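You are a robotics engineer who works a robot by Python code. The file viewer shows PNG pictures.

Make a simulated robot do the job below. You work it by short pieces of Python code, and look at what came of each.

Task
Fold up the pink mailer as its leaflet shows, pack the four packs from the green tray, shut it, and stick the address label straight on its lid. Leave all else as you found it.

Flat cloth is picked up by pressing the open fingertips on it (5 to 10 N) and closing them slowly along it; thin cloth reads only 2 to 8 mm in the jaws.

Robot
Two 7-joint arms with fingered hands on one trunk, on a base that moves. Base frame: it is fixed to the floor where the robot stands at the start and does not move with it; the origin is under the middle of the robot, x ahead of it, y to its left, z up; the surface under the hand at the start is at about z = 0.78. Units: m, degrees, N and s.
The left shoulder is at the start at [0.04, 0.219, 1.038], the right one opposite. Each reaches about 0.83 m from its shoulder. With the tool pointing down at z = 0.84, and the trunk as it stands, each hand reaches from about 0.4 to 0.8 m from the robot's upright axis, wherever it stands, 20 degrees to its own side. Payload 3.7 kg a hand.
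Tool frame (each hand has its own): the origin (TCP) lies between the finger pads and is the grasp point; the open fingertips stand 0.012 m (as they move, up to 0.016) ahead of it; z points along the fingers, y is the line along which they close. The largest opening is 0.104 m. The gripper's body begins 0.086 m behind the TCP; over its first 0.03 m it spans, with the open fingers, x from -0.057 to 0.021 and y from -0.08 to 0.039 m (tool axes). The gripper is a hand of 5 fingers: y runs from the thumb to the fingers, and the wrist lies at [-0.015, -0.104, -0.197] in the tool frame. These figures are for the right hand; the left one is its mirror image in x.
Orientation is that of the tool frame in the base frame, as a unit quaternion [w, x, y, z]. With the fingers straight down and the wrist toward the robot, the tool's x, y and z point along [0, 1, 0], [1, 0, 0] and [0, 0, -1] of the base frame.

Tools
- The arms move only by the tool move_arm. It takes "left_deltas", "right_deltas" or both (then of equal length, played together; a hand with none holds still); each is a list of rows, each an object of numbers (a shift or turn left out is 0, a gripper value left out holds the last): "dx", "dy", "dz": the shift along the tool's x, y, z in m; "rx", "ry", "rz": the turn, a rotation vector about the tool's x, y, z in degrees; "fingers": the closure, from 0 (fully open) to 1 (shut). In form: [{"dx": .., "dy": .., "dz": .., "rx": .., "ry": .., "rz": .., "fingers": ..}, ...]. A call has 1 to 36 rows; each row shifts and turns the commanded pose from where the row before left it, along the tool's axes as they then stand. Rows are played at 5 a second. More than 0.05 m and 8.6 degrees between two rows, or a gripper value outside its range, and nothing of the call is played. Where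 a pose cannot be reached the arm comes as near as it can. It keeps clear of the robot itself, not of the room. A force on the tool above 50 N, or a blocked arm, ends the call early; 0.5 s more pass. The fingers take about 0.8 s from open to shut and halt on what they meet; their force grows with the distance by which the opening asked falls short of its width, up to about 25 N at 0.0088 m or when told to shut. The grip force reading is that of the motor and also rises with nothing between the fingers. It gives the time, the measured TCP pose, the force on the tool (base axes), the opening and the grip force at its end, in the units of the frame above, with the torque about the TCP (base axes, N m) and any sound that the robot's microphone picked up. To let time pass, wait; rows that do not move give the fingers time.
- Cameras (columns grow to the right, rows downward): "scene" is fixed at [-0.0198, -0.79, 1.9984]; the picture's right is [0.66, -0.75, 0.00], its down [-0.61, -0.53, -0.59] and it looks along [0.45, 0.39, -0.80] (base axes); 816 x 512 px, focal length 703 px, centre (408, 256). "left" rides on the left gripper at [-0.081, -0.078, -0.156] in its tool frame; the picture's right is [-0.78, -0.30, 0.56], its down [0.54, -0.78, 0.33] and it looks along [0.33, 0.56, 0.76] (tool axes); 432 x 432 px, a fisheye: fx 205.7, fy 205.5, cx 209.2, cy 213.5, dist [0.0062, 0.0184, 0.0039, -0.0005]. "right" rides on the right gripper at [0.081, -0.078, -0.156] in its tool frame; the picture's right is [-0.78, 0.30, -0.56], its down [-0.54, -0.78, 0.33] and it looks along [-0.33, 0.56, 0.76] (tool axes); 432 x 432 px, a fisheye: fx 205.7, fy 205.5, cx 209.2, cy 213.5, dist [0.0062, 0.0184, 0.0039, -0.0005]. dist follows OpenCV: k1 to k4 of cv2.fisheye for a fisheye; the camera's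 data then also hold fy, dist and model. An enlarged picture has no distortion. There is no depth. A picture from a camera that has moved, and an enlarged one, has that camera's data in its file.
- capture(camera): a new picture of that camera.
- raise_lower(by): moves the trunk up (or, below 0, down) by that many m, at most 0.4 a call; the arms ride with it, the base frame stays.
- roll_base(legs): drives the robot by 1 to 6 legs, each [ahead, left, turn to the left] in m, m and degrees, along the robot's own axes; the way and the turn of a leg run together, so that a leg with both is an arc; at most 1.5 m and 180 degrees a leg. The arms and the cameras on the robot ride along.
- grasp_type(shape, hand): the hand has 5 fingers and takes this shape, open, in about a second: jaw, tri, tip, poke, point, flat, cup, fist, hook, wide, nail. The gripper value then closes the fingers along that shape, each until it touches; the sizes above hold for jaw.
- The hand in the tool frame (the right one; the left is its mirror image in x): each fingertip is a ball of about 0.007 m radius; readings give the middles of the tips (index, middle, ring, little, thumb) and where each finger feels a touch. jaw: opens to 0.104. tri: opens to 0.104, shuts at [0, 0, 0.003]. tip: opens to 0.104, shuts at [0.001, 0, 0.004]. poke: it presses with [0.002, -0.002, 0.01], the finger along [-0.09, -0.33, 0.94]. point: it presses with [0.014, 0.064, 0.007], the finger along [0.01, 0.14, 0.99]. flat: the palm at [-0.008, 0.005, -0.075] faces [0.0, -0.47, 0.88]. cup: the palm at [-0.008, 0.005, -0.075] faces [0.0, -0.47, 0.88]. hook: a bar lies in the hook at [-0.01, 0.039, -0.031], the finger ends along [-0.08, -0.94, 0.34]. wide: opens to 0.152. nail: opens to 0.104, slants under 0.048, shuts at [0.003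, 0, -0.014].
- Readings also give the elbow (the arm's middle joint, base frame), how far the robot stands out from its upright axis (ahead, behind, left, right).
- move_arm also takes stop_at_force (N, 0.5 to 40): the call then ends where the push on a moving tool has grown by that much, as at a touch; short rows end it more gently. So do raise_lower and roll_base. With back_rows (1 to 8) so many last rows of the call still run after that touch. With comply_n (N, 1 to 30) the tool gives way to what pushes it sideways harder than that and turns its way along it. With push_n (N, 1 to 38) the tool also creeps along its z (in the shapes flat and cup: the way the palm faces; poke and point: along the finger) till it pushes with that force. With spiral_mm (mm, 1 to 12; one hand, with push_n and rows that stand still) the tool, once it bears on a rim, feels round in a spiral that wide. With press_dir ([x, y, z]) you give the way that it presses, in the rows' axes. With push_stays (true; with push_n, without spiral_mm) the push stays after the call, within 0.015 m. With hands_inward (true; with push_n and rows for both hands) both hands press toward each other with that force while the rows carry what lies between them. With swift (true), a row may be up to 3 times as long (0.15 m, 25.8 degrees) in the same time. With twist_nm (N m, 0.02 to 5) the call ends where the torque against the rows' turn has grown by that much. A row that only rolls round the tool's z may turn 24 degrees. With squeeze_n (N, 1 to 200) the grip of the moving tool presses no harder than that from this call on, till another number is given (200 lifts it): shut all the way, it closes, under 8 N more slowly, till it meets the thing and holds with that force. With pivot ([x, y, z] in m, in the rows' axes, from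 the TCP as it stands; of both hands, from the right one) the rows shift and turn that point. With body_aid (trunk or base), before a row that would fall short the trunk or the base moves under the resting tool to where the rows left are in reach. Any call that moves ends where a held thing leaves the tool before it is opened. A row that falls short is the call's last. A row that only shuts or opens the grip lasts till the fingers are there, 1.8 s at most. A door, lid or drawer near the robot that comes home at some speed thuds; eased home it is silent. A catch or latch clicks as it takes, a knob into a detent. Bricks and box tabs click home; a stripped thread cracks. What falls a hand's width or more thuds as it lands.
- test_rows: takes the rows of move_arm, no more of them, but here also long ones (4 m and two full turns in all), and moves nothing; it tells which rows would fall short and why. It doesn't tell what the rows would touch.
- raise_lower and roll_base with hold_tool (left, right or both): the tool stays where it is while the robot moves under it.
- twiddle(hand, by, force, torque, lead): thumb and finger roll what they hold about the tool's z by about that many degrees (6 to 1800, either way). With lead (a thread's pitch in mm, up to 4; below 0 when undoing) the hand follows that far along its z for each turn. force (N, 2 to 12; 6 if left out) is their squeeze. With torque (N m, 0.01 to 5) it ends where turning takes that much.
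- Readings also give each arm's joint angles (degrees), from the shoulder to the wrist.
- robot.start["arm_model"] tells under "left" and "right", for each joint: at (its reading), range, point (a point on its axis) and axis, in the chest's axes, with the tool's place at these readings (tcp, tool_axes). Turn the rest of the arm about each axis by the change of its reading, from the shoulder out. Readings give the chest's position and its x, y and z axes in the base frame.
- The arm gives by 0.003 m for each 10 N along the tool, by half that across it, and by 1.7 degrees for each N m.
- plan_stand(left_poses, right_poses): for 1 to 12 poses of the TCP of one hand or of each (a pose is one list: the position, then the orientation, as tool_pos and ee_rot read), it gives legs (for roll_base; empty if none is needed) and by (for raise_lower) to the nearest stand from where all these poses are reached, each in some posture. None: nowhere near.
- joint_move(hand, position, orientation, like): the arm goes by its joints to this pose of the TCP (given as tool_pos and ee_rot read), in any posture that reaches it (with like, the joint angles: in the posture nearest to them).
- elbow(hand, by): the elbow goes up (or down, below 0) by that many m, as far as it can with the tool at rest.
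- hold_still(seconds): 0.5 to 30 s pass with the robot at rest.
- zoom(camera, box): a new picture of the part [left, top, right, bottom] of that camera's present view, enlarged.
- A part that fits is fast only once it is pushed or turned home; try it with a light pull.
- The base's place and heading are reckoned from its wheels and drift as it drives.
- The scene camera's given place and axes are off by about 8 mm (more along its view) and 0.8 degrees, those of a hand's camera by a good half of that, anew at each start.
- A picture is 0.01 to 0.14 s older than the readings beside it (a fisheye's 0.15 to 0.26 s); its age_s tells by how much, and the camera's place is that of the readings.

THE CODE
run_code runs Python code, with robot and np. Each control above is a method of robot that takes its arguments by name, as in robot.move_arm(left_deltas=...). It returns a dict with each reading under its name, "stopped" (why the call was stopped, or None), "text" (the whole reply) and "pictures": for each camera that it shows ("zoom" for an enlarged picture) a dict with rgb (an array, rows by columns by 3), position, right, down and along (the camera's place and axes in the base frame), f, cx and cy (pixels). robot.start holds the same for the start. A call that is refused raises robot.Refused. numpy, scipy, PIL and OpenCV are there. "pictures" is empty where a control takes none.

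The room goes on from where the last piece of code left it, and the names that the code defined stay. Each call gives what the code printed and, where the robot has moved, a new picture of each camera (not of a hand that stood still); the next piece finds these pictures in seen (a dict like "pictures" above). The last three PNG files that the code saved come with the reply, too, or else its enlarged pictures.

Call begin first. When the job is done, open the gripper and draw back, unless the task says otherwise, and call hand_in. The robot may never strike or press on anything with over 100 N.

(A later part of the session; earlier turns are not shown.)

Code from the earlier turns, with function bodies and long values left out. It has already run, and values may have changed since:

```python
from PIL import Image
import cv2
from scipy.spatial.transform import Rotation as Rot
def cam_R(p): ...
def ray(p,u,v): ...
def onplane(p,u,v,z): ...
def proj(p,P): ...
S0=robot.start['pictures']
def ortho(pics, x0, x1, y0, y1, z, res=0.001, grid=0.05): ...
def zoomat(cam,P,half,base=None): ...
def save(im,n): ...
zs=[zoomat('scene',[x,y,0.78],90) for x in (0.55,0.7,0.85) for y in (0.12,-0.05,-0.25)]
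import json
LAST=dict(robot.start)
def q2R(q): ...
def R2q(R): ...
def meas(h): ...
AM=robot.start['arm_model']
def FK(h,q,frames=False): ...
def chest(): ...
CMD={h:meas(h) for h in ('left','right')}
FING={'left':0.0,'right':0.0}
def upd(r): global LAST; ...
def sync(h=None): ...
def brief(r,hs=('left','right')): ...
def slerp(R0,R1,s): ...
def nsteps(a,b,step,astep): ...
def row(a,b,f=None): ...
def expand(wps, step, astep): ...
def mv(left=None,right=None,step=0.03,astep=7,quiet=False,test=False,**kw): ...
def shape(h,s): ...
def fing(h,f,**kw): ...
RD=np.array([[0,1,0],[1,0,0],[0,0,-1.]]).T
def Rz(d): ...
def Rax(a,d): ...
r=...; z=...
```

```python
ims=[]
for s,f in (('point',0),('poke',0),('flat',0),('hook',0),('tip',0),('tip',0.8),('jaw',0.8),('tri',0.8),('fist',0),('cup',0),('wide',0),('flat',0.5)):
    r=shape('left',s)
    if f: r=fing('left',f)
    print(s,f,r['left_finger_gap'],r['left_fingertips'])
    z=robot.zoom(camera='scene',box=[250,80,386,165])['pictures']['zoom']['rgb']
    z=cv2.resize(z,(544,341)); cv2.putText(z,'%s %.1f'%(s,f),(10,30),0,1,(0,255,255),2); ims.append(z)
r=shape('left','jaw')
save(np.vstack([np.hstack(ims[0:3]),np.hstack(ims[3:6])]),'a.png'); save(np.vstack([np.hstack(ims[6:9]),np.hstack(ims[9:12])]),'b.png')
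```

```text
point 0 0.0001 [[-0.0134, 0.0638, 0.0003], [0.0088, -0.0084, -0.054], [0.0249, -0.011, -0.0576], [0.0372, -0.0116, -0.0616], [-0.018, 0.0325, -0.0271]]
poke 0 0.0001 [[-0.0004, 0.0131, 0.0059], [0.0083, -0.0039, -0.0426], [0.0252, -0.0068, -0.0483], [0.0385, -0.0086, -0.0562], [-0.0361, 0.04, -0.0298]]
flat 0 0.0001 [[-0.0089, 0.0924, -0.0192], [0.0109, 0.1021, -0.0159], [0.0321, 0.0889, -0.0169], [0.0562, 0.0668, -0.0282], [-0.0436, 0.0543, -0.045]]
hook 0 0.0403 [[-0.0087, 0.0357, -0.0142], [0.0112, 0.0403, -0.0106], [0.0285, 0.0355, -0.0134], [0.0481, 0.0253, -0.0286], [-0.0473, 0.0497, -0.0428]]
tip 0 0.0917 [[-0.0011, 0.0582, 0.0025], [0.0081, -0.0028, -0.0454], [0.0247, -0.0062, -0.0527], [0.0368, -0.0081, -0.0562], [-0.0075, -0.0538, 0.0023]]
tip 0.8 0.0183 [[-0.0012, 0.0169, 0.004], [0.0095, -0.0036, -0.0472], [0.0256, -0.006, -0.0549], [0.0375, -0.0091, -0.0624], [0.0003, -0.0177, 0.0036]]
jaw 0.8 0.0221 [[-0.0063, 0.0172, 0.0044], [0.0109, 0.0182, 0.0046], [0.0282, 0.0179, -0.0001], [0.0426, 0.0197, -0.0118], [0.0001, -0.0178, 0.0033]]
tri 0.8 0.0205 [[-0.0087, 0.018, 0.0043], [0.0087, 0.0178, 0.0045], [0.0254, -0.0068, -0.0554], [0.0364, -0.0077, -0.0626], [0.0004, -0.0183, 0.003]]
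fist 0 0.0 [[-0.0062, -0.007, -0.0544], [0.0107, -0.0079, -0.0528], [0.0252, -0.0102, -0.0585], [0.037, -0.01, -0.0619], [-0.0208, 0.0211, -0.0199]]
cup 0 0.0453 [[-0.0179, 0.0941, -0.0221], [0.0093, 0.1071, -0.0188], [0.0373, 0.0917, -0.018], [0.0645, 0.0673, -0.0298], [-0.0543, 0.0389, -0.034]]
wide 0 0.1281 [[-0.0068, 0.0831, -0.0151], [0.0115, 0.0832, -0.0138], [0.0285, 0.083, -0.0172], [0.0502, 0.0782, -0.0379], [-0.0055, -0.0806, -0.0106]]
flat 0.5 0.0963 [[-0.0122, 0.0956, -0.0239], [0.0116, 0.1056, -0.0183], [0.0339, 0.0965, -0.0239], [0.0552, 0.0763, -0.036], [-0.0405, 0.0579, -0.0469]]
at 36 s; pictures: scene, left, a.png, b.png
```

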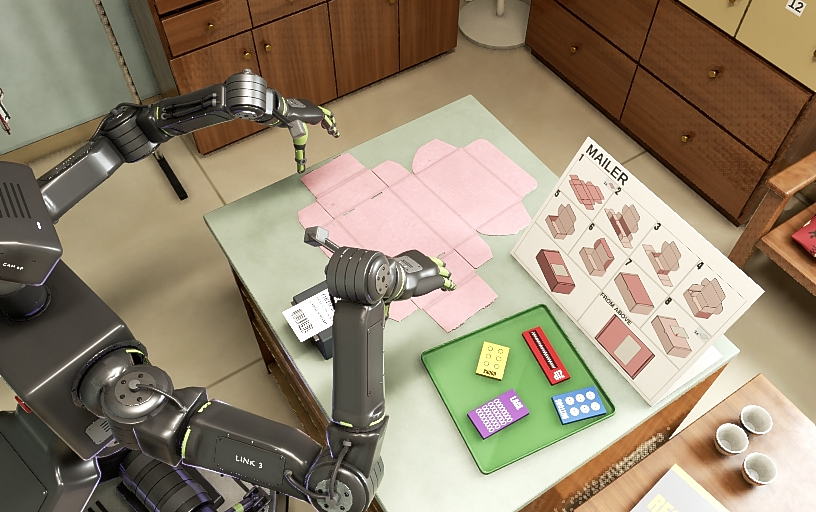

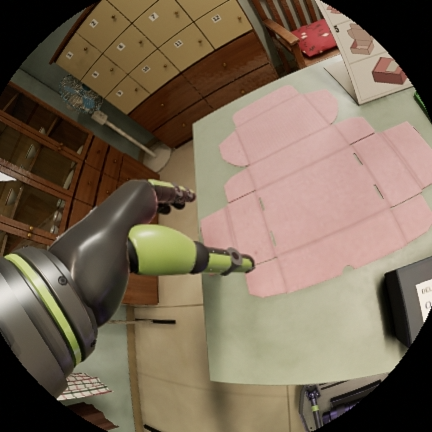

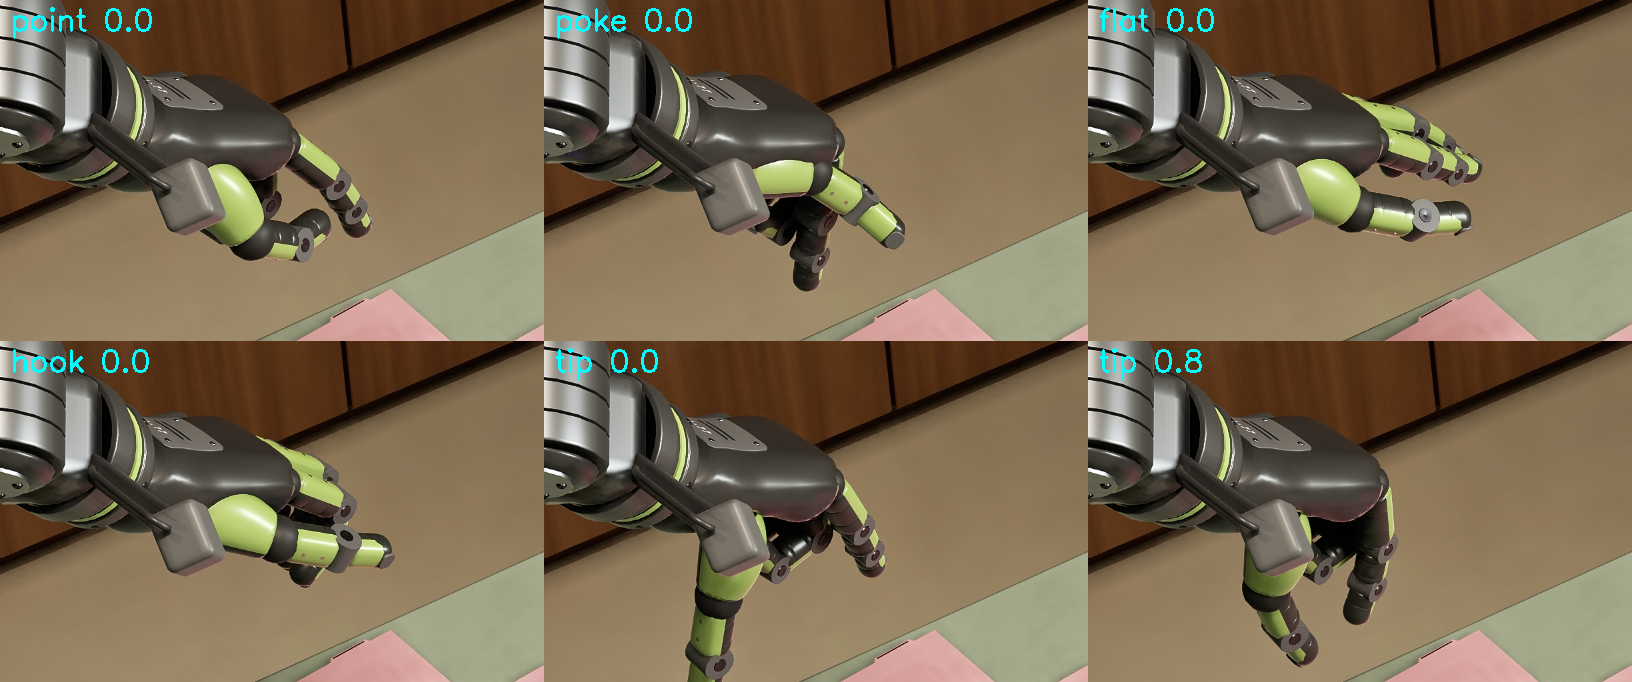

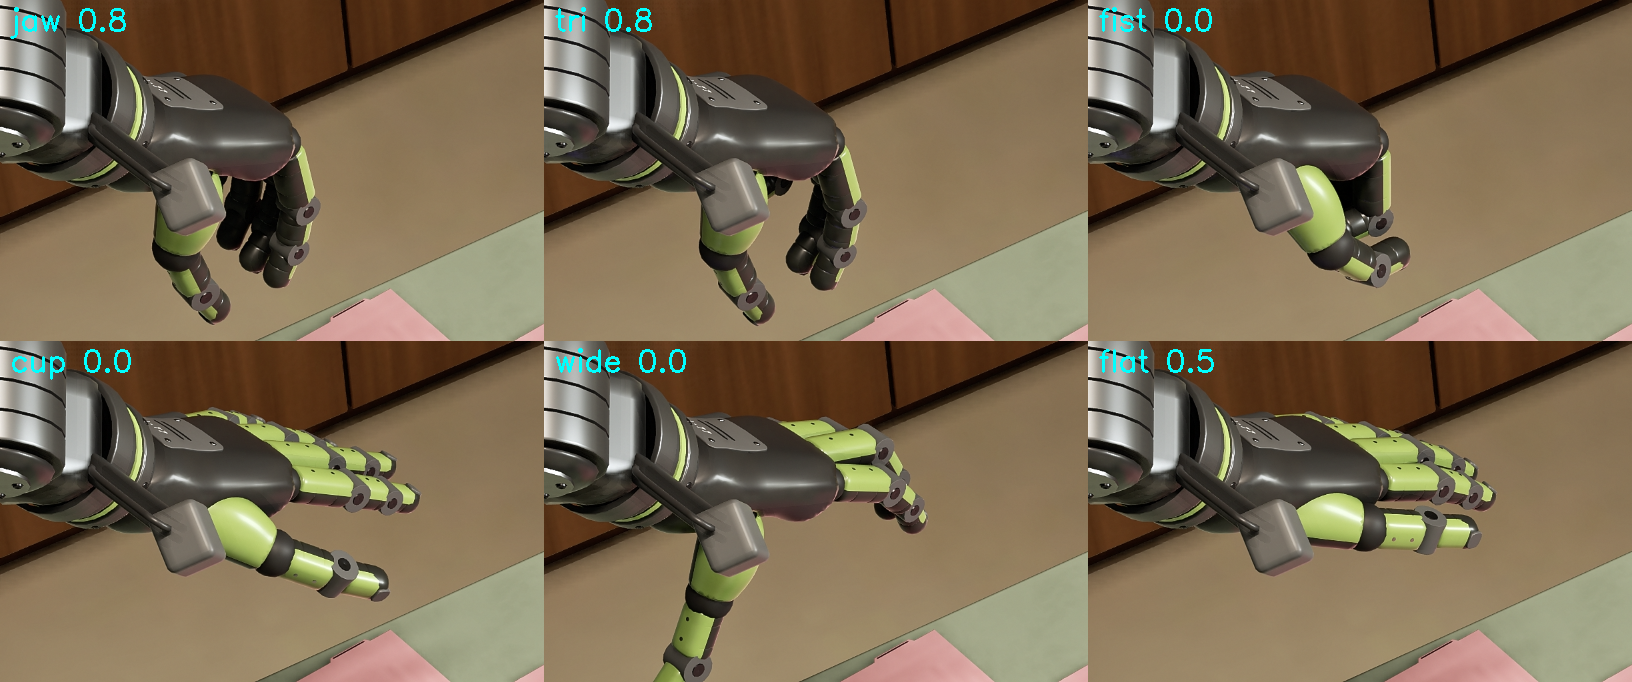

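```python
def shape(h,s,wait=1.0):
    r=upd(robot.grasp_type(shape=s,hand=h)); FING[h]=0.0
    if wait: r=upd(robot.hold_still(seconds=wait))
    return r
def tips(h):
    p,R=meas(h); return p+np.array(LAST[h+'_fingertips'])@R.T
def at(P,R,off): return np.array(P,float)-R@np.array(off,float)
r=shape('left','point',1.5); print(r['left_fingertips'])
sync()
PT={'left':np.array([-0.014,0.064,0.0]),'right':np.array([0.014,0.064,0.0])}
R=Rz(-10)@RD
mv(left=[(at([0.50,0.06,0.83],R,PT['left']),R)])
print(tips('left')[0])
r=mv(left=[(at([0.50,0.06,0.775],R,PT['left']),R)],step=0.003,stop_at_force=2.5)
print(r['text']); print(tips('left')[0])
```

```text
[[-0.0138, 0.0621, 0.0], [0.01, -0.007, -0.057], [0.0254, -0.01, -0.0626], [0.0361, -0.0104, -0.0671], [-0.0186, 0.0312, -0.0273]]
t=41.3 stop=None
 l p=[0.4385, 0.0858, 0.831] err=[-0.9, 0.9, 1.0] mm 0.4 deg F=[0.2, -0.4, 0.0] gap=0.096 grip=0.0
  left joints allow a turn about the tool's z of: [230.0, -100.0]
[0.49726921 0.0614494  0.83127987]
t=45.4 stop=stopped in row 18 (left hand): the force on the tool changed by as much as was asked; the commanded pose now lies on the row's line, as far along as the tool got
 l p=[0.4404, 0.0843, 0.7844] err=[1.0, -0.6, 9.4] mm 0.5 deg F=[-1.0, 0.2, 1.4] gap=0.0 grip=0.0
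  left_touch: [[-0.0145, 0.0625, 0.0055], None, None, None, None]
  left joints allow a turn about the tool's z of: [230.0, -100.0]
  stopped in row 18 (left hand): the force on the tool changed by as much as was asked; the commanded pose now lies on the row's line, as far along as the tool got
t: 45.4
left_tool_pos: [0.4404, 0.0843, 0.7844]
left_ee_rot: [0.004, 0.766, 0.643, -0.001]
left_ft_force: [-1.0, 0.2, 1.4]
left_wrist_torque: [-0.01, -0.11, 0.05]
left_finger_gap: 0.0
left_grip_force: 0.0
left_shape: point
left_fingertips: [[-0.014, 0.0635, 0.0002], [0.01, -0.007, -0.057], [0.0254, -0.01, -0.0626], [0.0361, -0.0104, -0.0671], [-0.018, 0.0309, -0.0255]]
left_touch: [[-0.0145, 0.0625, 0.0055], -, -, -, -]
left_joint angles: [61.8, 37.9, -70.3, 124.8, 37.5, -89.3, 67.1]
left_elbow: [0.274, 0.4006, 0.9177]
right_tool_pos: [0.4171, -0.3994, 1.0718]
right_ee_rot: [-0.001, 0.708, 0.706, -0.001]
right_ft_force: [0.2, -1.5, -0.2]
right_wrist_torque: [0.01, 0.0, 0.0]
right_finger_gap: 0.1035
right_grip_force: 0.1
right_shape: jaw
right_fingertips: [[0.0061, 0.0571, 0.0039], [-0.0107, 0.0587, 0.0043], [-0.0288, 0.0592, 0.0001], [-0.0425, 0.0569, -0.0195], [-0.0004, -0.0577, 0.0024]]
right_joint angles: [80.6, 68.5, -27.6, 104.3, -101.3, 110.8, -155.0]
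right_elbow: [0.1671, -0.5103, 1.0411]
left joints allow a turn about the tool's z of: [230.0, -100.0]
trunk travel left (down, up): [-0.276, 0.196]
robot x, y, heading: [0.0015, -0.0012, -0.1]
stands out: [0.509, 0.409, 0.469, 0.585]
chest position: [0.0005, -0.0013, 1.0388]
chest axes: [[1.0, 0.0, -0.0009], [0.0, 1.0, 0.0011], [0.0009, -0.0011, 1.0]]
stopped in row 18 (left hand): the force on the tool changed by as much as was asked; the commanded pose now lies on the row's line, as far along as the tool got
[0.5005137  0.05950903 0.78460085]
at 45 s; pictures: scene, left
```

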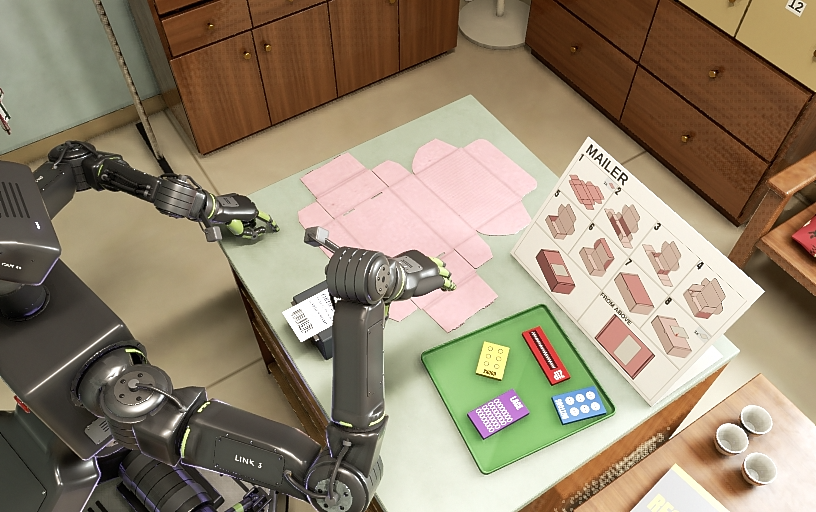

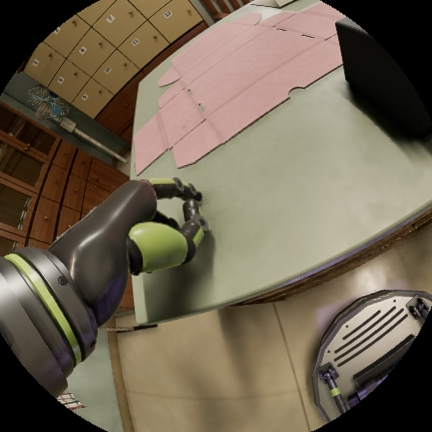

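```python
b=robot.capture(camera='left')['pictures']['left']
save(np.hstack([zoomat('left',[0.56,0.04,0.78],36,b)['rgb'],zoomat('left',[0.53,-0.1,0.78],36,b)['rgb'],zoomat('left',[0.65,0.12,0.78],36,b)['rgb']]),'a.png')
z=zoomat('left',[0.6,-0.03,0.78],100,b); save(cv2.resize(z['rgb'],None,fx=2,fy=2,interpolation=cv2.INTER_CUBIC),'b.png'); print({k:v for k,v in z.items() if k!='rgb'})
```

```text
{'position': array([0.3498, 0.0195, 0.9416]), 'right': array([-0.4225, -0.718 , -0.5531]), 'down': array([-0.672 ,  0.6577, -0.3403]), 'along': array([ 0.6081,  0.2279, -0.7604]), 'f': 258.6, 'cx': 182.9, 'cy': 437.5, 'age_s': 0.172}
at 45 s; pictures: a.png, b.png
```

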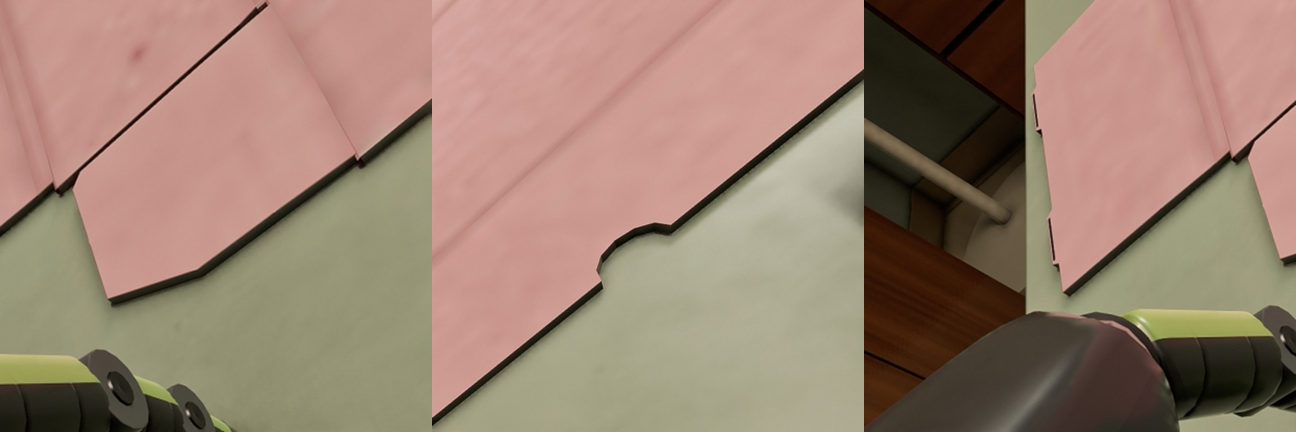

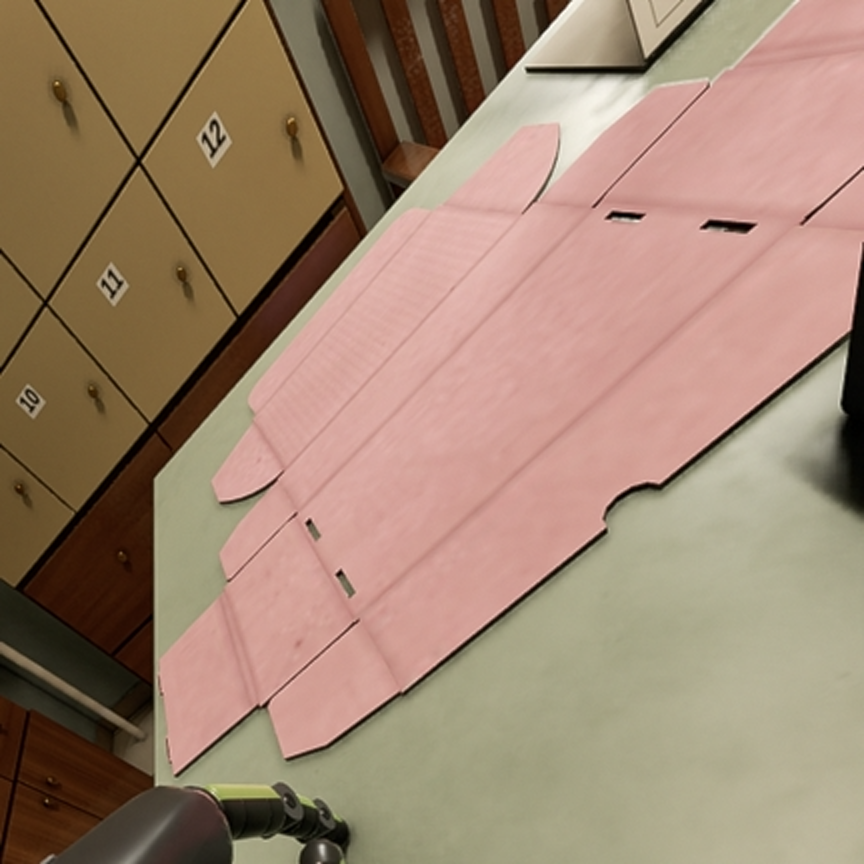

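```python
ZT=0.778; ZC=0.781
FEAT={'sLb':(0.725,-0.026),'sLf':(0.648,-0.014),'sRb':(0.686,-0.242),'sRf':(0.610,-0.229),'notch':(0.532,-0.103),
'lidL':(0.828,-0.045),'lidR':(0.792,-0.257),'tkL':(0.962,-0.072),'tkR':(0.925,-0.278),'eLf':(0.62,0.065),'eLb':(0.772,0.04),'eRb':(0.71,-0.318),'eRf':(0.56,-0.295),
'iLf':(0.643,0.142),'iLb':(0.778,0.12),'iRb':(0.69,-0.394),'iRf':(0.553,-0.372)}
VIEWS=[]
def grab(cam,half):
    b=robot.capture(camera=cam)['pictures'][cam]; zs={}
    for k,xy in FEAT.items():
        P=[xy[0],xy[1],ZC]; u,v=proj(b,P)[0]
        if cam!='scene' and np.hypot(u-b['cx'],v-b['cy'])>190: continue
        zs[k]=zoomat(cam,P,half,b)
    VIEWS.append(dict(cam=cam,base=b,z=zs,pose=meas(cam) if cam!='scene' else None))
mv(left=[(CMD['left'][0]+[0,0,0.1],None)],quiet=True)
mv(right=[([0.40,-0.48,1.0],Rz(0)@RD)],left=[([0.48,0.12,0.95],Rz(-10)@RD)])
shape('right','point')
grab('scene',68); grab('left',36); grab('right',36)
mv(left=[([0.62,0.08,0.95],Rz(-30)@RD)],right=[([0.58,-0.36,0.98],Rz(10)@RD)]); upd(robot.hold_still(seconds=0.6))
grab('left',36); grab('right',36)
print([len(v['z']) for v in VIEWS])
```

```text
t=48.6 stop=None
 l p=[0.4796, 0.1201, 0.9497] err=[-0.4, 0.1, -0.3] mm 0.5 deg F=[0.3, 0.4, 0.2] gap=0.0 grip=0.1
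 r p=[0.3978, -0.478, 1.0019] err=[-2.2, 2.0, 1.9] mm 0.2 deg F=[0.0, 0.3, -0.2] gap=0.1037 grip=0.1
  left joints allow a turn about the tool's z of: [190.0, -150.0]
  right joints allow a turn about the tool's z of: [50.0, 0.0]
t=53.3 stop=None
 l p=[0.6193, 0.0795, 0.9498] err=[-0.7, -0.5, -0.2] mm 0.6 deg F=[-0.2, -0.1, -0.3] gap=0.0 grip=0.0
 r p=[0.5788, -0.3594, 0.9814] err=[-1.2, 0.6, 1.4] mm 0.4 deg F=[0.9, 0.1, -0.1] gap=0.0 grip=0.1
  left joints allow a turn about the tool's z of: [60.0, -110.0]
  right joints allow a turn about the tool's z of: [130.0, 0.0]
[17, 13, 10, 15, 14]
at 54 s; pictures: scene, right, left, 158_zoom.png, 159_zoom.png, 160_zoom.png
```

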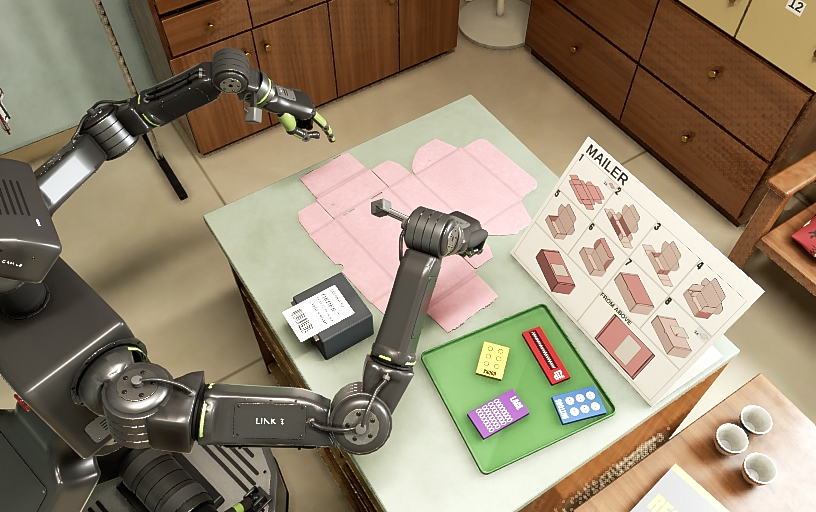

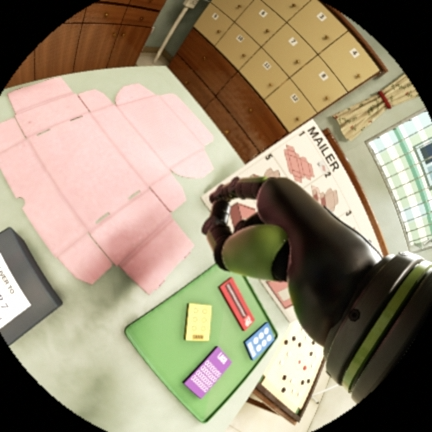

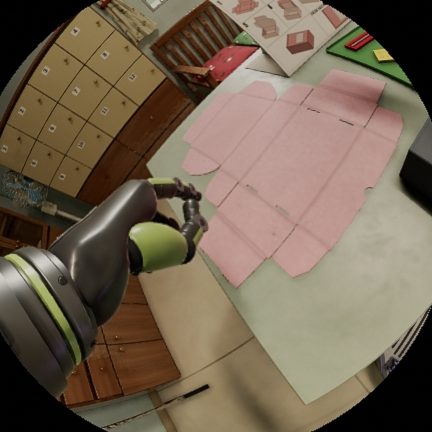

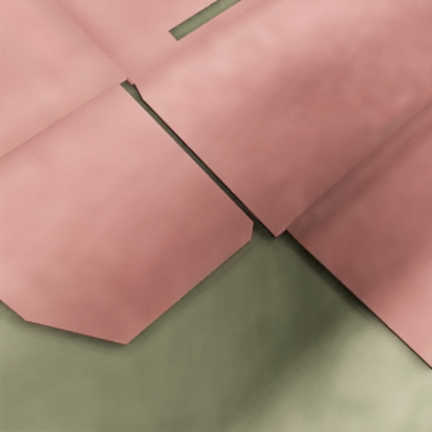

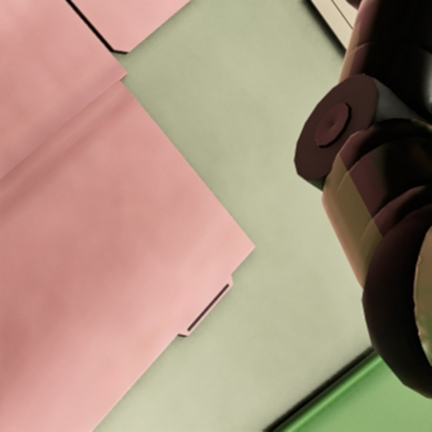

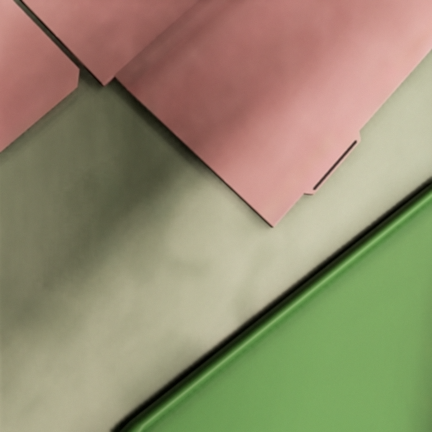

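```python
mv(left=[([0.66,0.0,0.93],Rz(-70)@RD)],right=[([0.50,-0.44,0.98],Rz(10)@RD)],quiet=True); upd(robot.hold_still(seconds=0.6))
grab('left',36)
mv(left=[([0.55,0.16,0.95],Rz(-20)@RD)],right=[([0.64,-0.26,0.93],Rz(60)@RD)]); upd(robot.hold_still(seconds=0.6))
grab('right',36); grab('left',36)
def pinkness(im):
    f=im.astype(np.float32); return np.clip(((f[...,0]-f[...,1])/(f.sum(-1)+30)*3-0.02)/0.08,0,1)*(f[...,0]>60)
def patch(p,c,half,res=0.0003,z=None):
    n=int(half/res); g=np.arange(-n,n+1)*res
    X,Y=np.meshgrid(c[0]-g,c[1]-g,indexing='ij'); P=np.stack([X,Y,np.full_like(X,ZC if z is None else z)],-1).reshape(-1,3)
    q=proj(p,P).reshape(X.shape+(2,)).astype(np.float32)
    return cv2.remap(p['rgb'],q[...,0]-0.5,q[...,1]-0.5,cv2.INTER_LINEAR)
from scipy.optimize import least_squares
OBS=[]
for k,xy in FEAT.items():
    vs=[i for i,v in enumerate(VIEWS) if k in v['z']]
    # reference: hand view with steepest look
    hv=[i for i in vs if VIEWS[i]['cam']!='scene']
    if not hv: continue
    def steep(i):
        d=np.array([xy[0],xy[1],ZC])-VIEWS[i]['base']['position']; return -d[2]/np.linalg.norm(d)
    ref=max(hv,key=steep)
    T=pinkness(patch(VIEWS[ref]['z'][k],xy,0.02)).astype(np.float32)
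    for i in vs:
        I=pinkness(patch(VIEWS[i]['z'][k],xy,0.048)).astype(np.float32)
        m=cv2.matchTemplate(I,T,cv2.TM_CCOEFF_NORMED); _,mx,_,loc=cv2.minMaxLoc(m)
        off=(np.array([loc[1],loc[0]])-(np.array(m.shape)-1)/2)*0.0003
        P=np.array([xy[0]-off[0],xy[1]-off[1],ZC])
        if mx>0.8: OBS.append((k,i,P,mx))
print(len(OBS))
def corr(view,x):
    # returns camera position and rotation correction
    b=view['base']; Rc=cam_R(b); return np.array(b['position'])+Rc@x[:3], Rc@Rot.from_rotvec(x[3:6]).as_matrix()@Rc.T
keys=sorted(set(o[0] for o in OBS)); ci={'left':0,'right':1,'scene':2}
def resid(x,full=False):
    out=[]; zc=x[18]
    for k,i,P,mx in OBS:
        v=VIEWS[i]; c,dR=corr(v,x[6*ci[v['cam']]:6*ci[v['cam']]+6]); d=dR@(P-v['base']['position'])
        Q=c+d*(zc-c[2])/d[2]; j=keys.index(k); out+=list((Q[:2]-x[19+2*j:21+2*j])/0.0006)
    if full: return np.array(out)*0.6
    for c in range(3):
        s=1 if c==2 else 0.6
        out+=list(x[6*c:6*c+3]/(0.006*s))+list(x[6*c+3:6*c+6]/np.radians(0.6*s))
    out.append((zc-0.7805)/0.001)
    return np.array(out)
x0=np.concatenate([np.zeros(18),[ZC],np.array([FEAT[k] for k in keys]).ravel()])
sol=least_squares(resid,x0,loss='soft_l1'); X=sol.x
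for c in ci: print(c,np.round(X[6*ci[c]:6*ci[c]+3]*1000,1),np.round(np.degrees(X[6*ci[c]+3:6*ci[c]+6]),2))
print(X[18]); rr=resid(X,True).reshape(-1,2); print('rms',np.sqrt((rr**2).mean()),np.median(abs(rr)))
for i in range(len(VIEWS)):
    m=[j for j,o in enumerate(OBS) if o[1]==i]; print(i,VIEWS[i]['cam'],len(m),np.round(np.median(rr[m],0),2),np.round(rr[m].std(0),2))
save(np.zeros((8,8,3),np.uint8),'z.png')
```

```text
t=57.8 stop=None
 l p=[0.6433, 0.0206, 0.9331] err=[93.3, -139.4, -16.9] mm 42.8 deg F=[0.3, 0.4, -0.5] gap=0.0 grip=0.1
 r p=[0.5135, -0.4199, 0.9806] err=[-126.5, -159.9, 50.6] mm 50.0 deg F=[0.0, -0.1, 0.1] gap=0.0 grip=0.1
  right hand out of reach, approached as far as the arm can: row 1 (row 1: joint 7 at its end (1 is at the shoulder); short by 0.025 m and 6.0 degrees)
  left joints allow a turn about the tool's z of: [10.0, -120.0]
  right joints allow a turn about the tool's z of: [150.0, 0.0]
103
left [ 4.7 -4.1 -8.7] [ 0.06  0.19 -0.03]
right [ 2.3 -0.1  4.4] [-0.03  0.03  0.25]
scene [ 0.6 19.2  1.5] [ 0.25 -0.22 -0.21]
0.780626113985193
rms 4.938213493541306 0.37388795889368476
0 scene 16 [0.05 0.06] [10.12  5.88]
1 left 12 [-0.08 -0.31] [5.39 5.82]
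2 right 9 [-1.33 -0.58] [7.49 3.71]
3 left 13 [0.09 0.16] [0.64 1.25]
4 right 11 [-0.07  0.05] [1.37 0.47]
5 left 16 [ 0.05 -0.48] [1.34 0.8 ]
6 right 10 [0.81 0.44] [8.19 2.91]
7 left 16 [-0.07  0.3 ] [1.24 0.56]
at 58 s; pictures: scene, right, left, z.png
```

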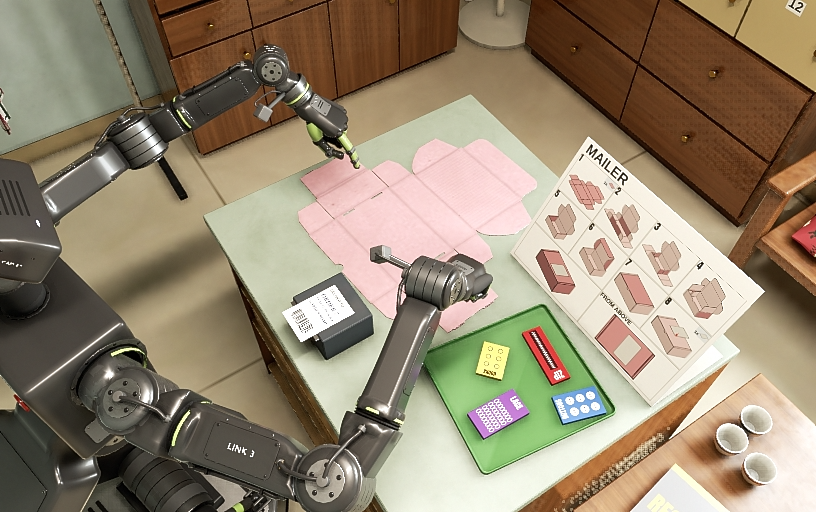

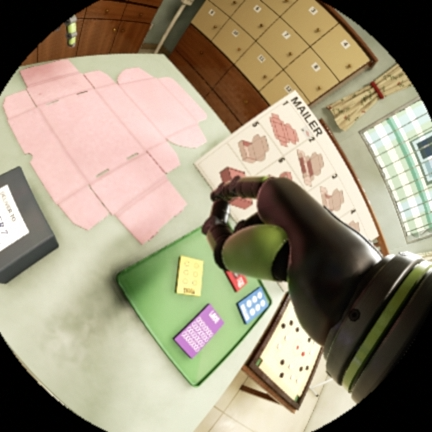

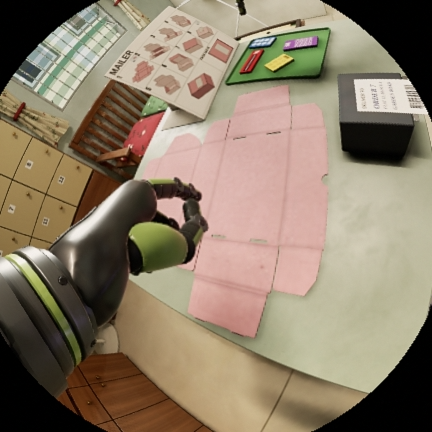

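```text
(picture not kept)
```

```python
def short(r): return [k for k in r if 'out of reach' in k or 'short' in k]
def mv(left=None,right=None,step=0.03,astep=7,quiet=False,test=False,**kw):
    wps={}
    if left is not None: wps['left']=left
    if right is not None: wps['right']=right
    D=expand(wps,step,astep); hs=list(D); n=len(D[hs[0]]); r=None
    cur={h:CMD[h] for h in hs}
    if test:
        args={}
        for h in hs:
            L=[CMD[h]]+D[h]
            idx=list(range(len(L))) if n<=36 else sorted(set(np.linspace(0,n,37).round().astype(int)))
            args[h+'_deltas']=[row(L[idx[i]],L[idx[i+1]]) for i in range(len(idx)-1)]
        r=robot.test_rows(**args); print(r['text'][:700]); return r
    for i0 in range(0,n,36):
        args={}
        for h in hs:
            rows=[]
            for w in D[h][i0:i0+36]:
                rows.append(row(cur[h],w,w[2] if abs(w[2]-FING[h])>1e-6 else None)); cur[h]=(w[0],w[1]); FING[h]=w[2]
            args[h+'_deltas']=rows
        r=upd(robot.move_arm(**args,**kw))
        for h in hs: CMD[h]=cur[h]
        bad=bool(r.get('stopped') or short(r))
        if bad: break
    r['bad']=bad
    if not quiet or bad: brief(r,hs)
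    if bad or kw.get('push_n') or kw.get('comply_n'):
        for h in hs: sync(h)
    return r
def brief(r,hs=('left','right')):
    s='t=%.1f stop=%s'%(r.get('t',-1),(r.get('stopped') or '')[:110])
    for h in hs:
        p,R=meas(h); e=(p-CMD[h][0])*1000; ea=np.degrees(Rot.from_matrix(R@CMD[h][1].T).magnitude())
        s+='\n %s p=%s err=%s %.1fd F=%s gap=%s grip=%s q=%s'%(h[0],np.round(p,4).tolist(),np.round(e,1).tolist(),ea,LAST[h+'_ft_force'],LAST.get(h+'_finger_gap'),LAST.get(h+'_grip_force'),[int(round(a)) for a in LAST[h+'_joint angles']])
    known=('t','stopped','text','pictures','trunk travel left (down, up)','robot x, y, heading','stands out','chest position','chest axes','bad')
    for k,v in r.items():
        if k in known or 'joints allow' in k or k.startswith('stopped'): continue
        if any(k==h+'_'+x for h in('left','right') for x in('tool_pos','ee_rot','ft_force','wrist_torque','finger_gap','grip_force','shape','fingertips','joint angles','elbow')): continue
        s+='\n  %s: %s'%(k,v)
    print(s)
def IK(h,P,R,q0,ch=None,w=0.02,qref=None):
    c,Rc=chest() if ch is None else ch
    Pl=Rc.T@(np.array(P)-c); Rl=Rc.T@R; rg=np.array(AM[h]['range']); lo=rg[:,0]+3; hi=rg[:,1]-3
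    q=np.clip(np.array(q0,float),lo,hi); mid=(rg.mean(1) if qref is None else np.array(qref)); span=(rg[:,1]-rg[:,0])/2
    for it in range(150):
        p,Rt,pts,axs=FK(h,q,True)
        e=np.concatenate([Pl-p,0.3*Rot.from_matrix(Rl@Rt.T).as_rotvec()])
        J=np.concatenate([np.cross(axs,p-pts).T,0.3*axs.T])
        free=np.ones(7,bool)
        for _ in range(3):
            Jf=J*free; Ji=Jf.T@np.linalg.inv(Jf@Jf.T+1e-4*np.eye(6))
            g=-((q-mid)/span)**3*w*free*(it<110)
            dq=np.degrees(Ji@e+(np.eye(7)-Ji@Jf)@g*5)
            hit=((q<=lo)&(dq<0))|((q>=hi)&(dq>0))
            if not hit.any(): break
            free&=~hit
        m=abs(dq).max()
        if m>15: dq*=15/m
        q=np.clip(q+dq,lo,hi)
        if m<0.02 and np.linalg.norm(e)<1e-4: break
    p,Rt,pts,axs=FK(h,q,True)
    return q,np.linalg.norm(Pl-p),np.degrees(Rot.from_matrix(Rl@Rt.T).magnitude()),c+pts@Rc.T
sync()
print(LAST['left_joint angles'],LAST['right_joint angles'])
for q0 in ([80,30,60,90,-40,-90,-60],[80,30,-60,90,60,-90,40],[80,40,-60,90,-100,100,-150]):
    q,e,ea,pts=IK('right',[0.5,-0.35,1.05],Rz(20)@RD,q0); print(np.round(q),e,ea,np.round(pts[3],2))
q,e,ea,pts=IK('left',[0.5,0.35,1.05],Rz(-20)@RD,LAST['left_joint angles']); print(np.round(q),e,ea,np.round(pts[3],2))
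```

```text
[86.9, 6.9, -53.9, 42.7, 79.9, -79.8, -31.9] [106.3, 73.3, -84.7, 90.5, -90.4, 74.0, -171.8]
[ 119.  -20.   90.   91.  -80. -100.  -87.] 1.1737448156967505e-07 1.5422357811628528e-05 [ 0.31 -0.13  1.19]
[ 98.  64. -61.  91.  89. -89.   7.] 1.3215424483290059e-05 0.0034033394137774624 [ 0.19 -0.5   1.07]
[ 102.   65.  -66.   93.  -90.   87. -169.] 0.008003391318897103 1.7842195411849295 [ 0.18 -0.5   1.08]
[ 98.  64. -61.  91.  89. -89.   7.] 6.932593407996319e-08 1.4052688888494528e-05 [0.19 0.5  1.07]
at 58 s; pictures: none, as the robot has not moved
```

```python
mv(right=[([0.43,-0.40,1.08],Rz(0)@RD)],left=[([0.55,0.16,0.97],Rz(-30)@RD)])
Pt=[0.45,-0.36,1.08]; Rt=Rz(20)@RD
q,e,ea,pts=IK('right',Pt,Rt,[98,64,-61,91,89,-89,7]); print(q,e)
r=upd(robot.joint_move(hand='right',position=Pt,orientation=R2q(Rt),like=[float(a) for a in q])); sync(); brief(r)
```

```text
t=60.1 stop=
 l p=[0.5493, 0.1609, 0.9695] err=[-0.7, 0.9, -0.5] 0.4d F=[-0.7, -0.1, 0.3] gap=0.0 grip=0.1 q=[81, 39, -52, 94, 72, -87, 18]
 r p=[0.4296, -0.3998, 1.0807] err=[-0.4, 0.2, 0.7] 0.4d F=[-1.3, -0.6, -0.5] gap=0.0 grip=0.1 q=[119, 75, -76, 101, -91, 96, -155]
[104.01726549  68.71927844 -60.14297911  94.83194482  94.17470753
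 -95.53283446   8.87454315] 1.7388053053997275e-05
t=65.8 stop=
 l p=[0.5494, 0.1608, 0.9698] err=[0.0, 0.0, 0.0] 0.0d F=[0.4, 0.5, 0.1] gap=0.0 grip=0.1 q=[83, 40, -53, 94, 73, -87, 18]
 r p=[0.4501, -0.3601, 1.0802] err=[0.0, 0.0, 0.0] 0.0d F=[-0.3, 0.6, -0.1] gap=0.0 grip=0.1 q=[106, 68, -61, 95, 94, -96, 10]
at 66 s; pictures: scene, right, left
```

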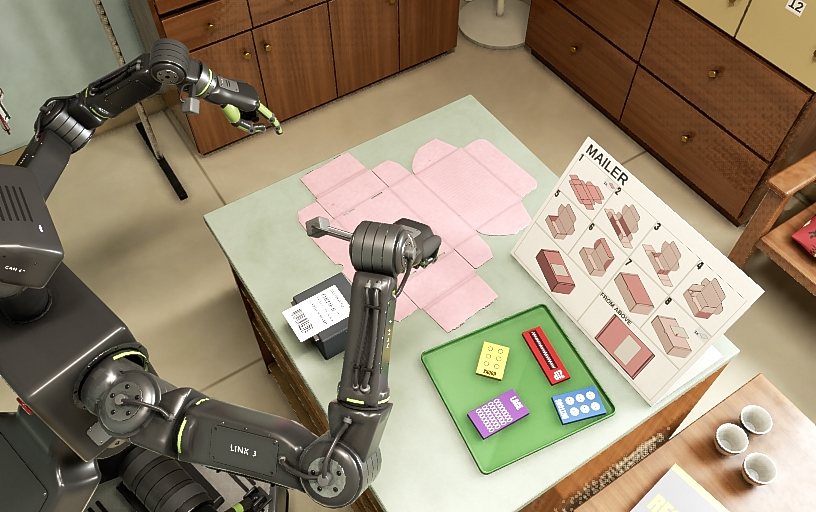

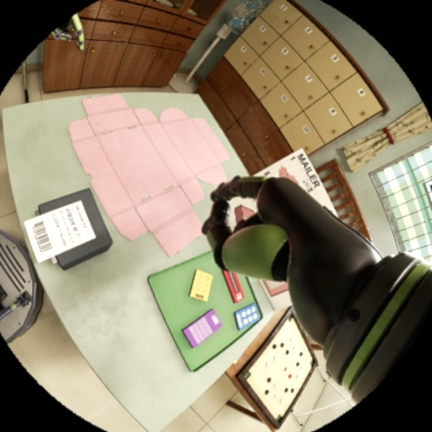

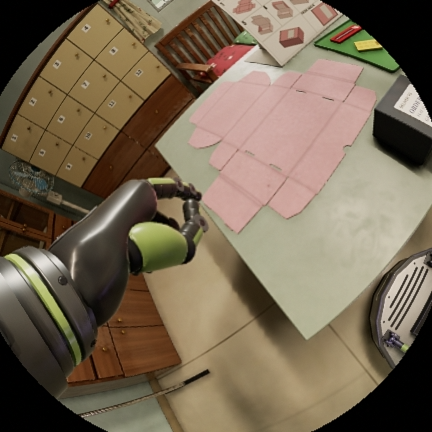

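```python
grab('right',36)
mv(right=[([0.62,-0.27,0.90],Rz(65)@RD)],quiet=True); upd(robot.hold_still(seconds=0.6)); grab('right',36)
mv(right=[([0.56,-0.36,1.0],Rz(60)@RD)],left=[([0.62,-0.02,0.87],Rz(-25)@RD)],quiet=True); upd(robot.hold_still(seconds=0.6)); grab('right',36); grab('left',36)
mv(right=[([0.42,-0.48,1.0],Rz(30)@RD)],left=[([0.55,0.1,1.08],Rz(-40)@RD)],quiet=True); upd(robot.hold_still(seconds=0.6)); grab('left',36); grab('scene',68)
OBS=[]
for k,xy in FEAT.items():
    vs=[i for i,v in enumerate(VIEWS) if k in v['z']]
    hv=[i for i in vs if VIEWS[i]['cam']!='scene']
    def steep(i):
        d=np.array([xy[0],xy[1],ZC])-VIEWS[i]['base']['position']; return -d[2]/np.linalg.norm(d)
    bestobs=[]
    for ref in sorted(hv,key=steep)[::-1][:3]:
        T=pinkness(patch(VIEWS[ref]['z'][k],xy,0.02)).astype(np.float32); ob=[]
        for i in vs:
            I=pinkness(patch(VIEWS[i]['z'][k],xy,0.045)).astype(np.float32)
            m=cv2.matchTemplate(I,T,cv2.TM_CCOEFF_NORMED); _,mx,_,loc=cv2.minMaxLoc(m)
            off=(np.array([loc[1],loc[0]])-(np.array(m.shape)-1)/2)*0.0003
            if mx>0.8: ob.append((k,i,np.array([xy[0]-off[0],xy[1]-off[1],ZC]),mx))
        if len(ob)>len(bestobs): bestobs=ob
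    OBS+=bestobs
keys=sorted(set(o[0] for o in OBS))
x0=np.concatenate([X[:19],np.array([FEAT[k] for k in keys]).ravel()])
for it in range(3):
    sol=least_squares(resid,x0,loss='cauchy'); x0=X=sol.x; rr=resid(X,True).reshape(-1,2)
    if it<2: OBS=[o for o,e in zip(OBS,np.linalg.norm(rr,axis=1)) if e<(5,2.5)[it]]
for c in ci: print(c,np.round(X[6*ci[c]:6*ci[c]+3]*1000,1),np.round(np.degrees(X[6*ci[c]+3:6*ci[c]+6]),2))
print(X[18],len(OBS)); print('rms',np.sqrt((rr**2).mean()),np.median(abs(rr)))
for i in range(len(VIEWS)):
    m=[j for j,o in enumerate(OBS) if o[1]==i]; print(i,VIEWS[i]['cam'],len(m),np.round(np.median(rr[m],0),2),np.round(rr[m].std(0),2))
CAL={c:X[6*ci[c]:6*ci[c]+6].copy() for c in ci}
def fix(p,cam):
    p=dict(p); Rc=cam_R(p); x=CAL[cam]; p['position']=np.array(p['position'])+Rc@x[:3]; Rn=Rc@Rot.from_rotvec(x[3:]).as_matrix()
    p['right'],p['down'],p['along']=Rn.T; return p
print(VIEWS[1]['base']['along'],VIEWS[1]['z']['sLb']['along'])
save(ortho([fix(z,'scene') for z in VIEWS[-1]['z'].values()],0.45,1.05,-0.45,0.2,X[18],0.0006),'o2.png')
```

```text
left [ 7.7 -1.4 -6.5] [ 0.1   0.01 -0.53]
right [-1.8  2.7  6.6] [0.68 0.12 0.47]
scene [0.6 4.3 4.8] [-0.26 -0.3  -0.64]
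0.7806554856613035 148
rms 0.6404402639780215 0.24917919386694548
0 scene 14 [ 0.01 -0.  ] [0.16 0.19]
1 left 11 [ 0.04 -0.14] [0.37 0.36]
2 right 6 [-0.4  -0.05] [0.45 0.54]
3 left 12 [ 0.15 -0.41] [0.51 0.3 ]
4 right 8 [-0.31  0.  ] [0.47 0.87]
5 left 13 [ 0.03 -0.51] [0.25 0.37]
6 right 8 [0.9 0.5] [0.51 0.36]
7 left 13 [-0.12  0.46] [0.3  0.47]
8 right 11 [ 0.12 -1.16] [1.17 1.39]
9 right 8 [-0.    0.25] [0.58 0.73]
10 right 7 [-0.16 -0.11] [0.61 0.7 ]
11 left 8 [-0.05  1.27] [0.46 0.55]
12 left 15 [-0.03  0.17] [0.39 0.45]
13 scene 14 [0.01 0.01] [0.13 0.15]
[ 0.601   0.2349 -0.7639] [ 0.601   0.2349 -0.7639]
at 75 s; pictures: scene, right, left, o2.png
```

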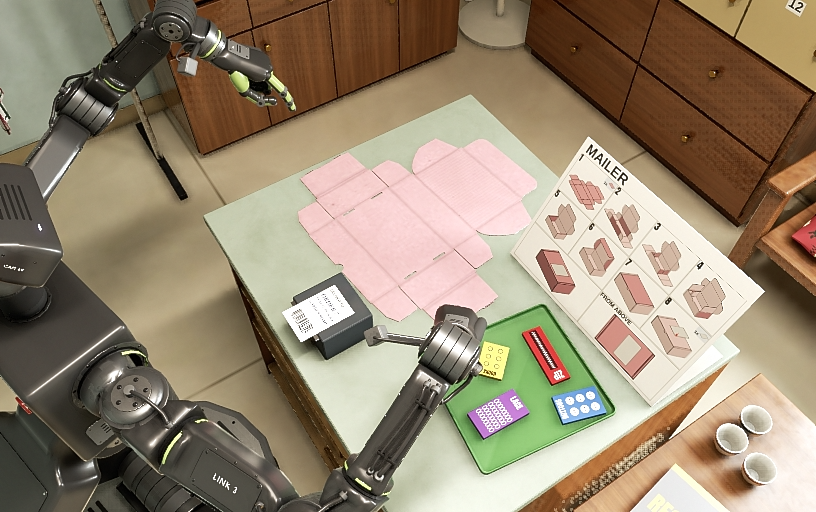

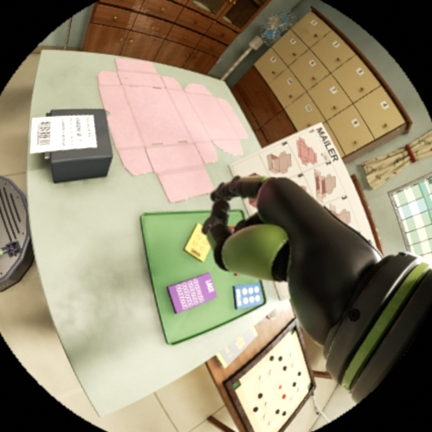

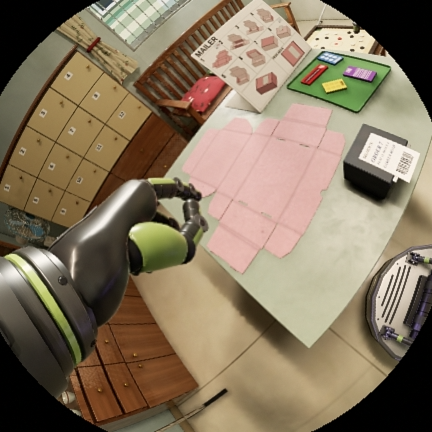

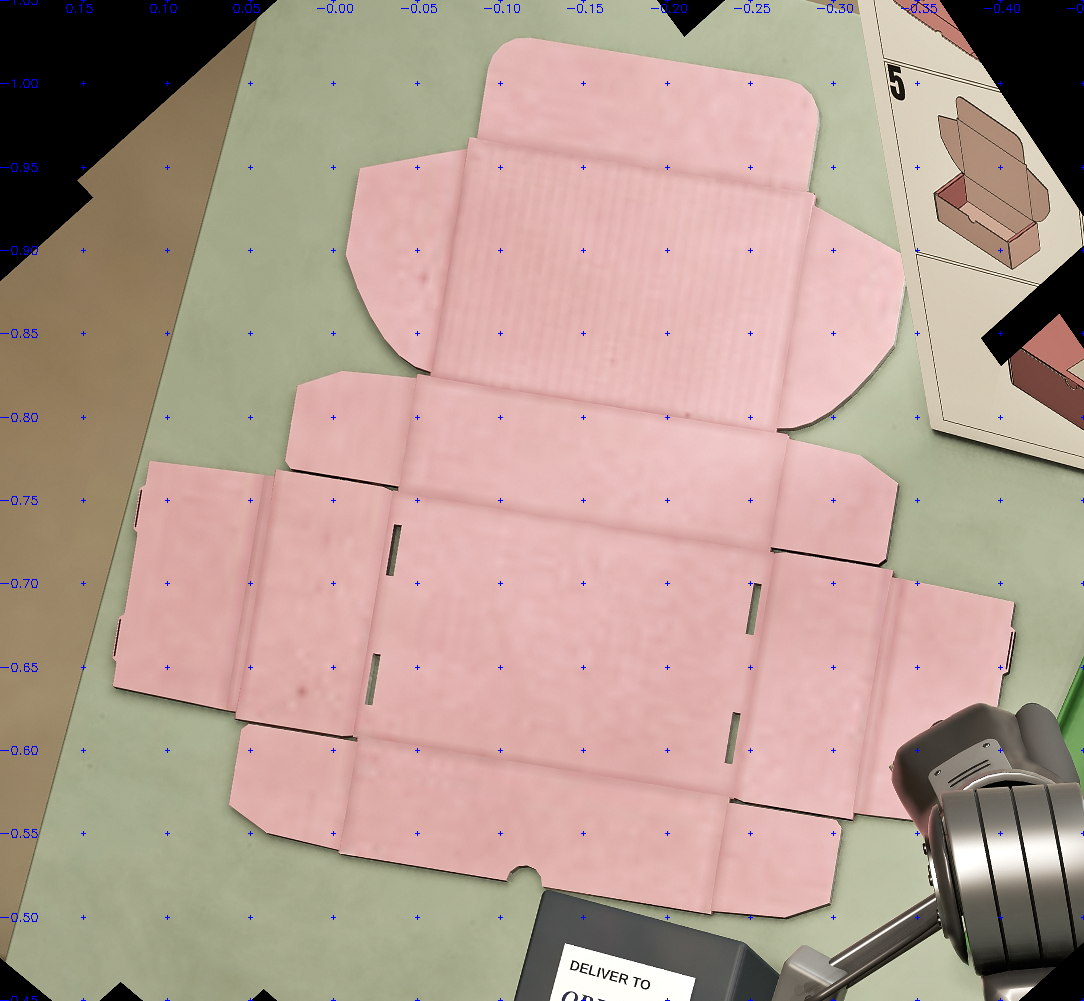

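```python
ZC=0.7807
BX={'c':np.array([0.6638,-0.1377]),'yaw':-9.2}
def B(u,v,z=0.0):
    a=np.radians(BX['yaw']); return np.array([BX['c'][0]+u*np.cos(a)-v*np.sin(a),BX['c'][1]+u*np.sin(a)+v*np.cos(a),ZT+z])
def Bi(P):
    P=np.array(P,float); return (P-np.array([BX['c'][0],BX['c'][1],ZT]))@Rz(BX['yaw'])
def RB(): return Rz(BX['yaw'])
def orthoB(pics,u0,u1,v0,v1,z,res=0.0005,grid=0.02):
    us=np.arange(u1,u0,-res); vs=np.arange(v1,v0,-res); U,V=np.meshgrid(us,vs,indexing='ij')
    P=np.stack([U,V,np.full_like(U,z)],-1).reshape(-1,3)@RB().T+B(0,0,0)
    out=np.zeros(U.shape+(3,),np.uint8); best=np.full(U.shape,1e9)
    for p in pics:
        h,w=p['rgb'].shape[:2]; q=proj(p,P).reshape(U.shape+(2,)).astype(np.float32)
        front=((P-np.array(p['position']))@np.array(p['along'])).reshape(U.shape)>0
        im=cv2.remap(p['rgb'],q[...,0]-0.5,q[...,1]-0.5,cv2.INTER_CUBIC)
        d=np.maximum(abs(q[...,0]-w/2)/(w/2),abs(q[...,1]-h/2)/(h/2)); m=(d<best)&(d<1)&front; out[m]=im[m]; best[m]=d[m]
    out=np.ascontiguousarray(out)
    if grid:
        for u in np.arange(np.ceil(u0/grid)*grid,u1,grid):
            r=int(round((u1-u)/res)); cv2.putText(out,'%d'%round(u*1000),(2,r+4),0,0.4,(0,0,255),1)
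            for v in np.arange(np.ceil(v0/grid)*grid,v1,grid):
                cv2.drawMarker(out,(int(round((v1-v)/res)),r),(0,0,255),cv2.MARKER_CROSS,4,1)
        for v in np.arange(np.ceil(v0/grid)*grid,v1,grid):
            cv2.putText(out,'%d'%round(v*1000),(int(round((v1-v)/res))-12,12),0,0.4,(0,0,255),1)
    return out
def Z(cam,P,half,base=None):
    b=base if base is not None else (S0['scene'] if cam=='scene' else robot.capture(camera=cam)['pictures'][cam])
    return fix(zoomat(cam,P,half,b),cam)
zs=[fix(z,'scene') for z in VIEWS[-1]['z'].values()]
save(orthoB(zs,-0.16,0.38,-0.14,0.28,ZC-ZT,0.0004),'a.png')
bl=robot.capture(camera='left')['pictures']['left']; br=robot.capture(camera='right')['pictures']['right']
zl=Z('left',[0.44,-0.22,0.83],40,bl); zr=Z('right',[0.44,-0.22,0.83],45,br); zsn=Z('scene',[0.44,-0.22,0.83],90)
save(np.hstack([np.vstack([np.hstack([zl['rgb'],zr['rgb']]),np.zeros((80,864,3),np.uint8)]),zsn['rgb']]),'b.png')
```

```text
at 75 s; pictures: a.png, b.png
```

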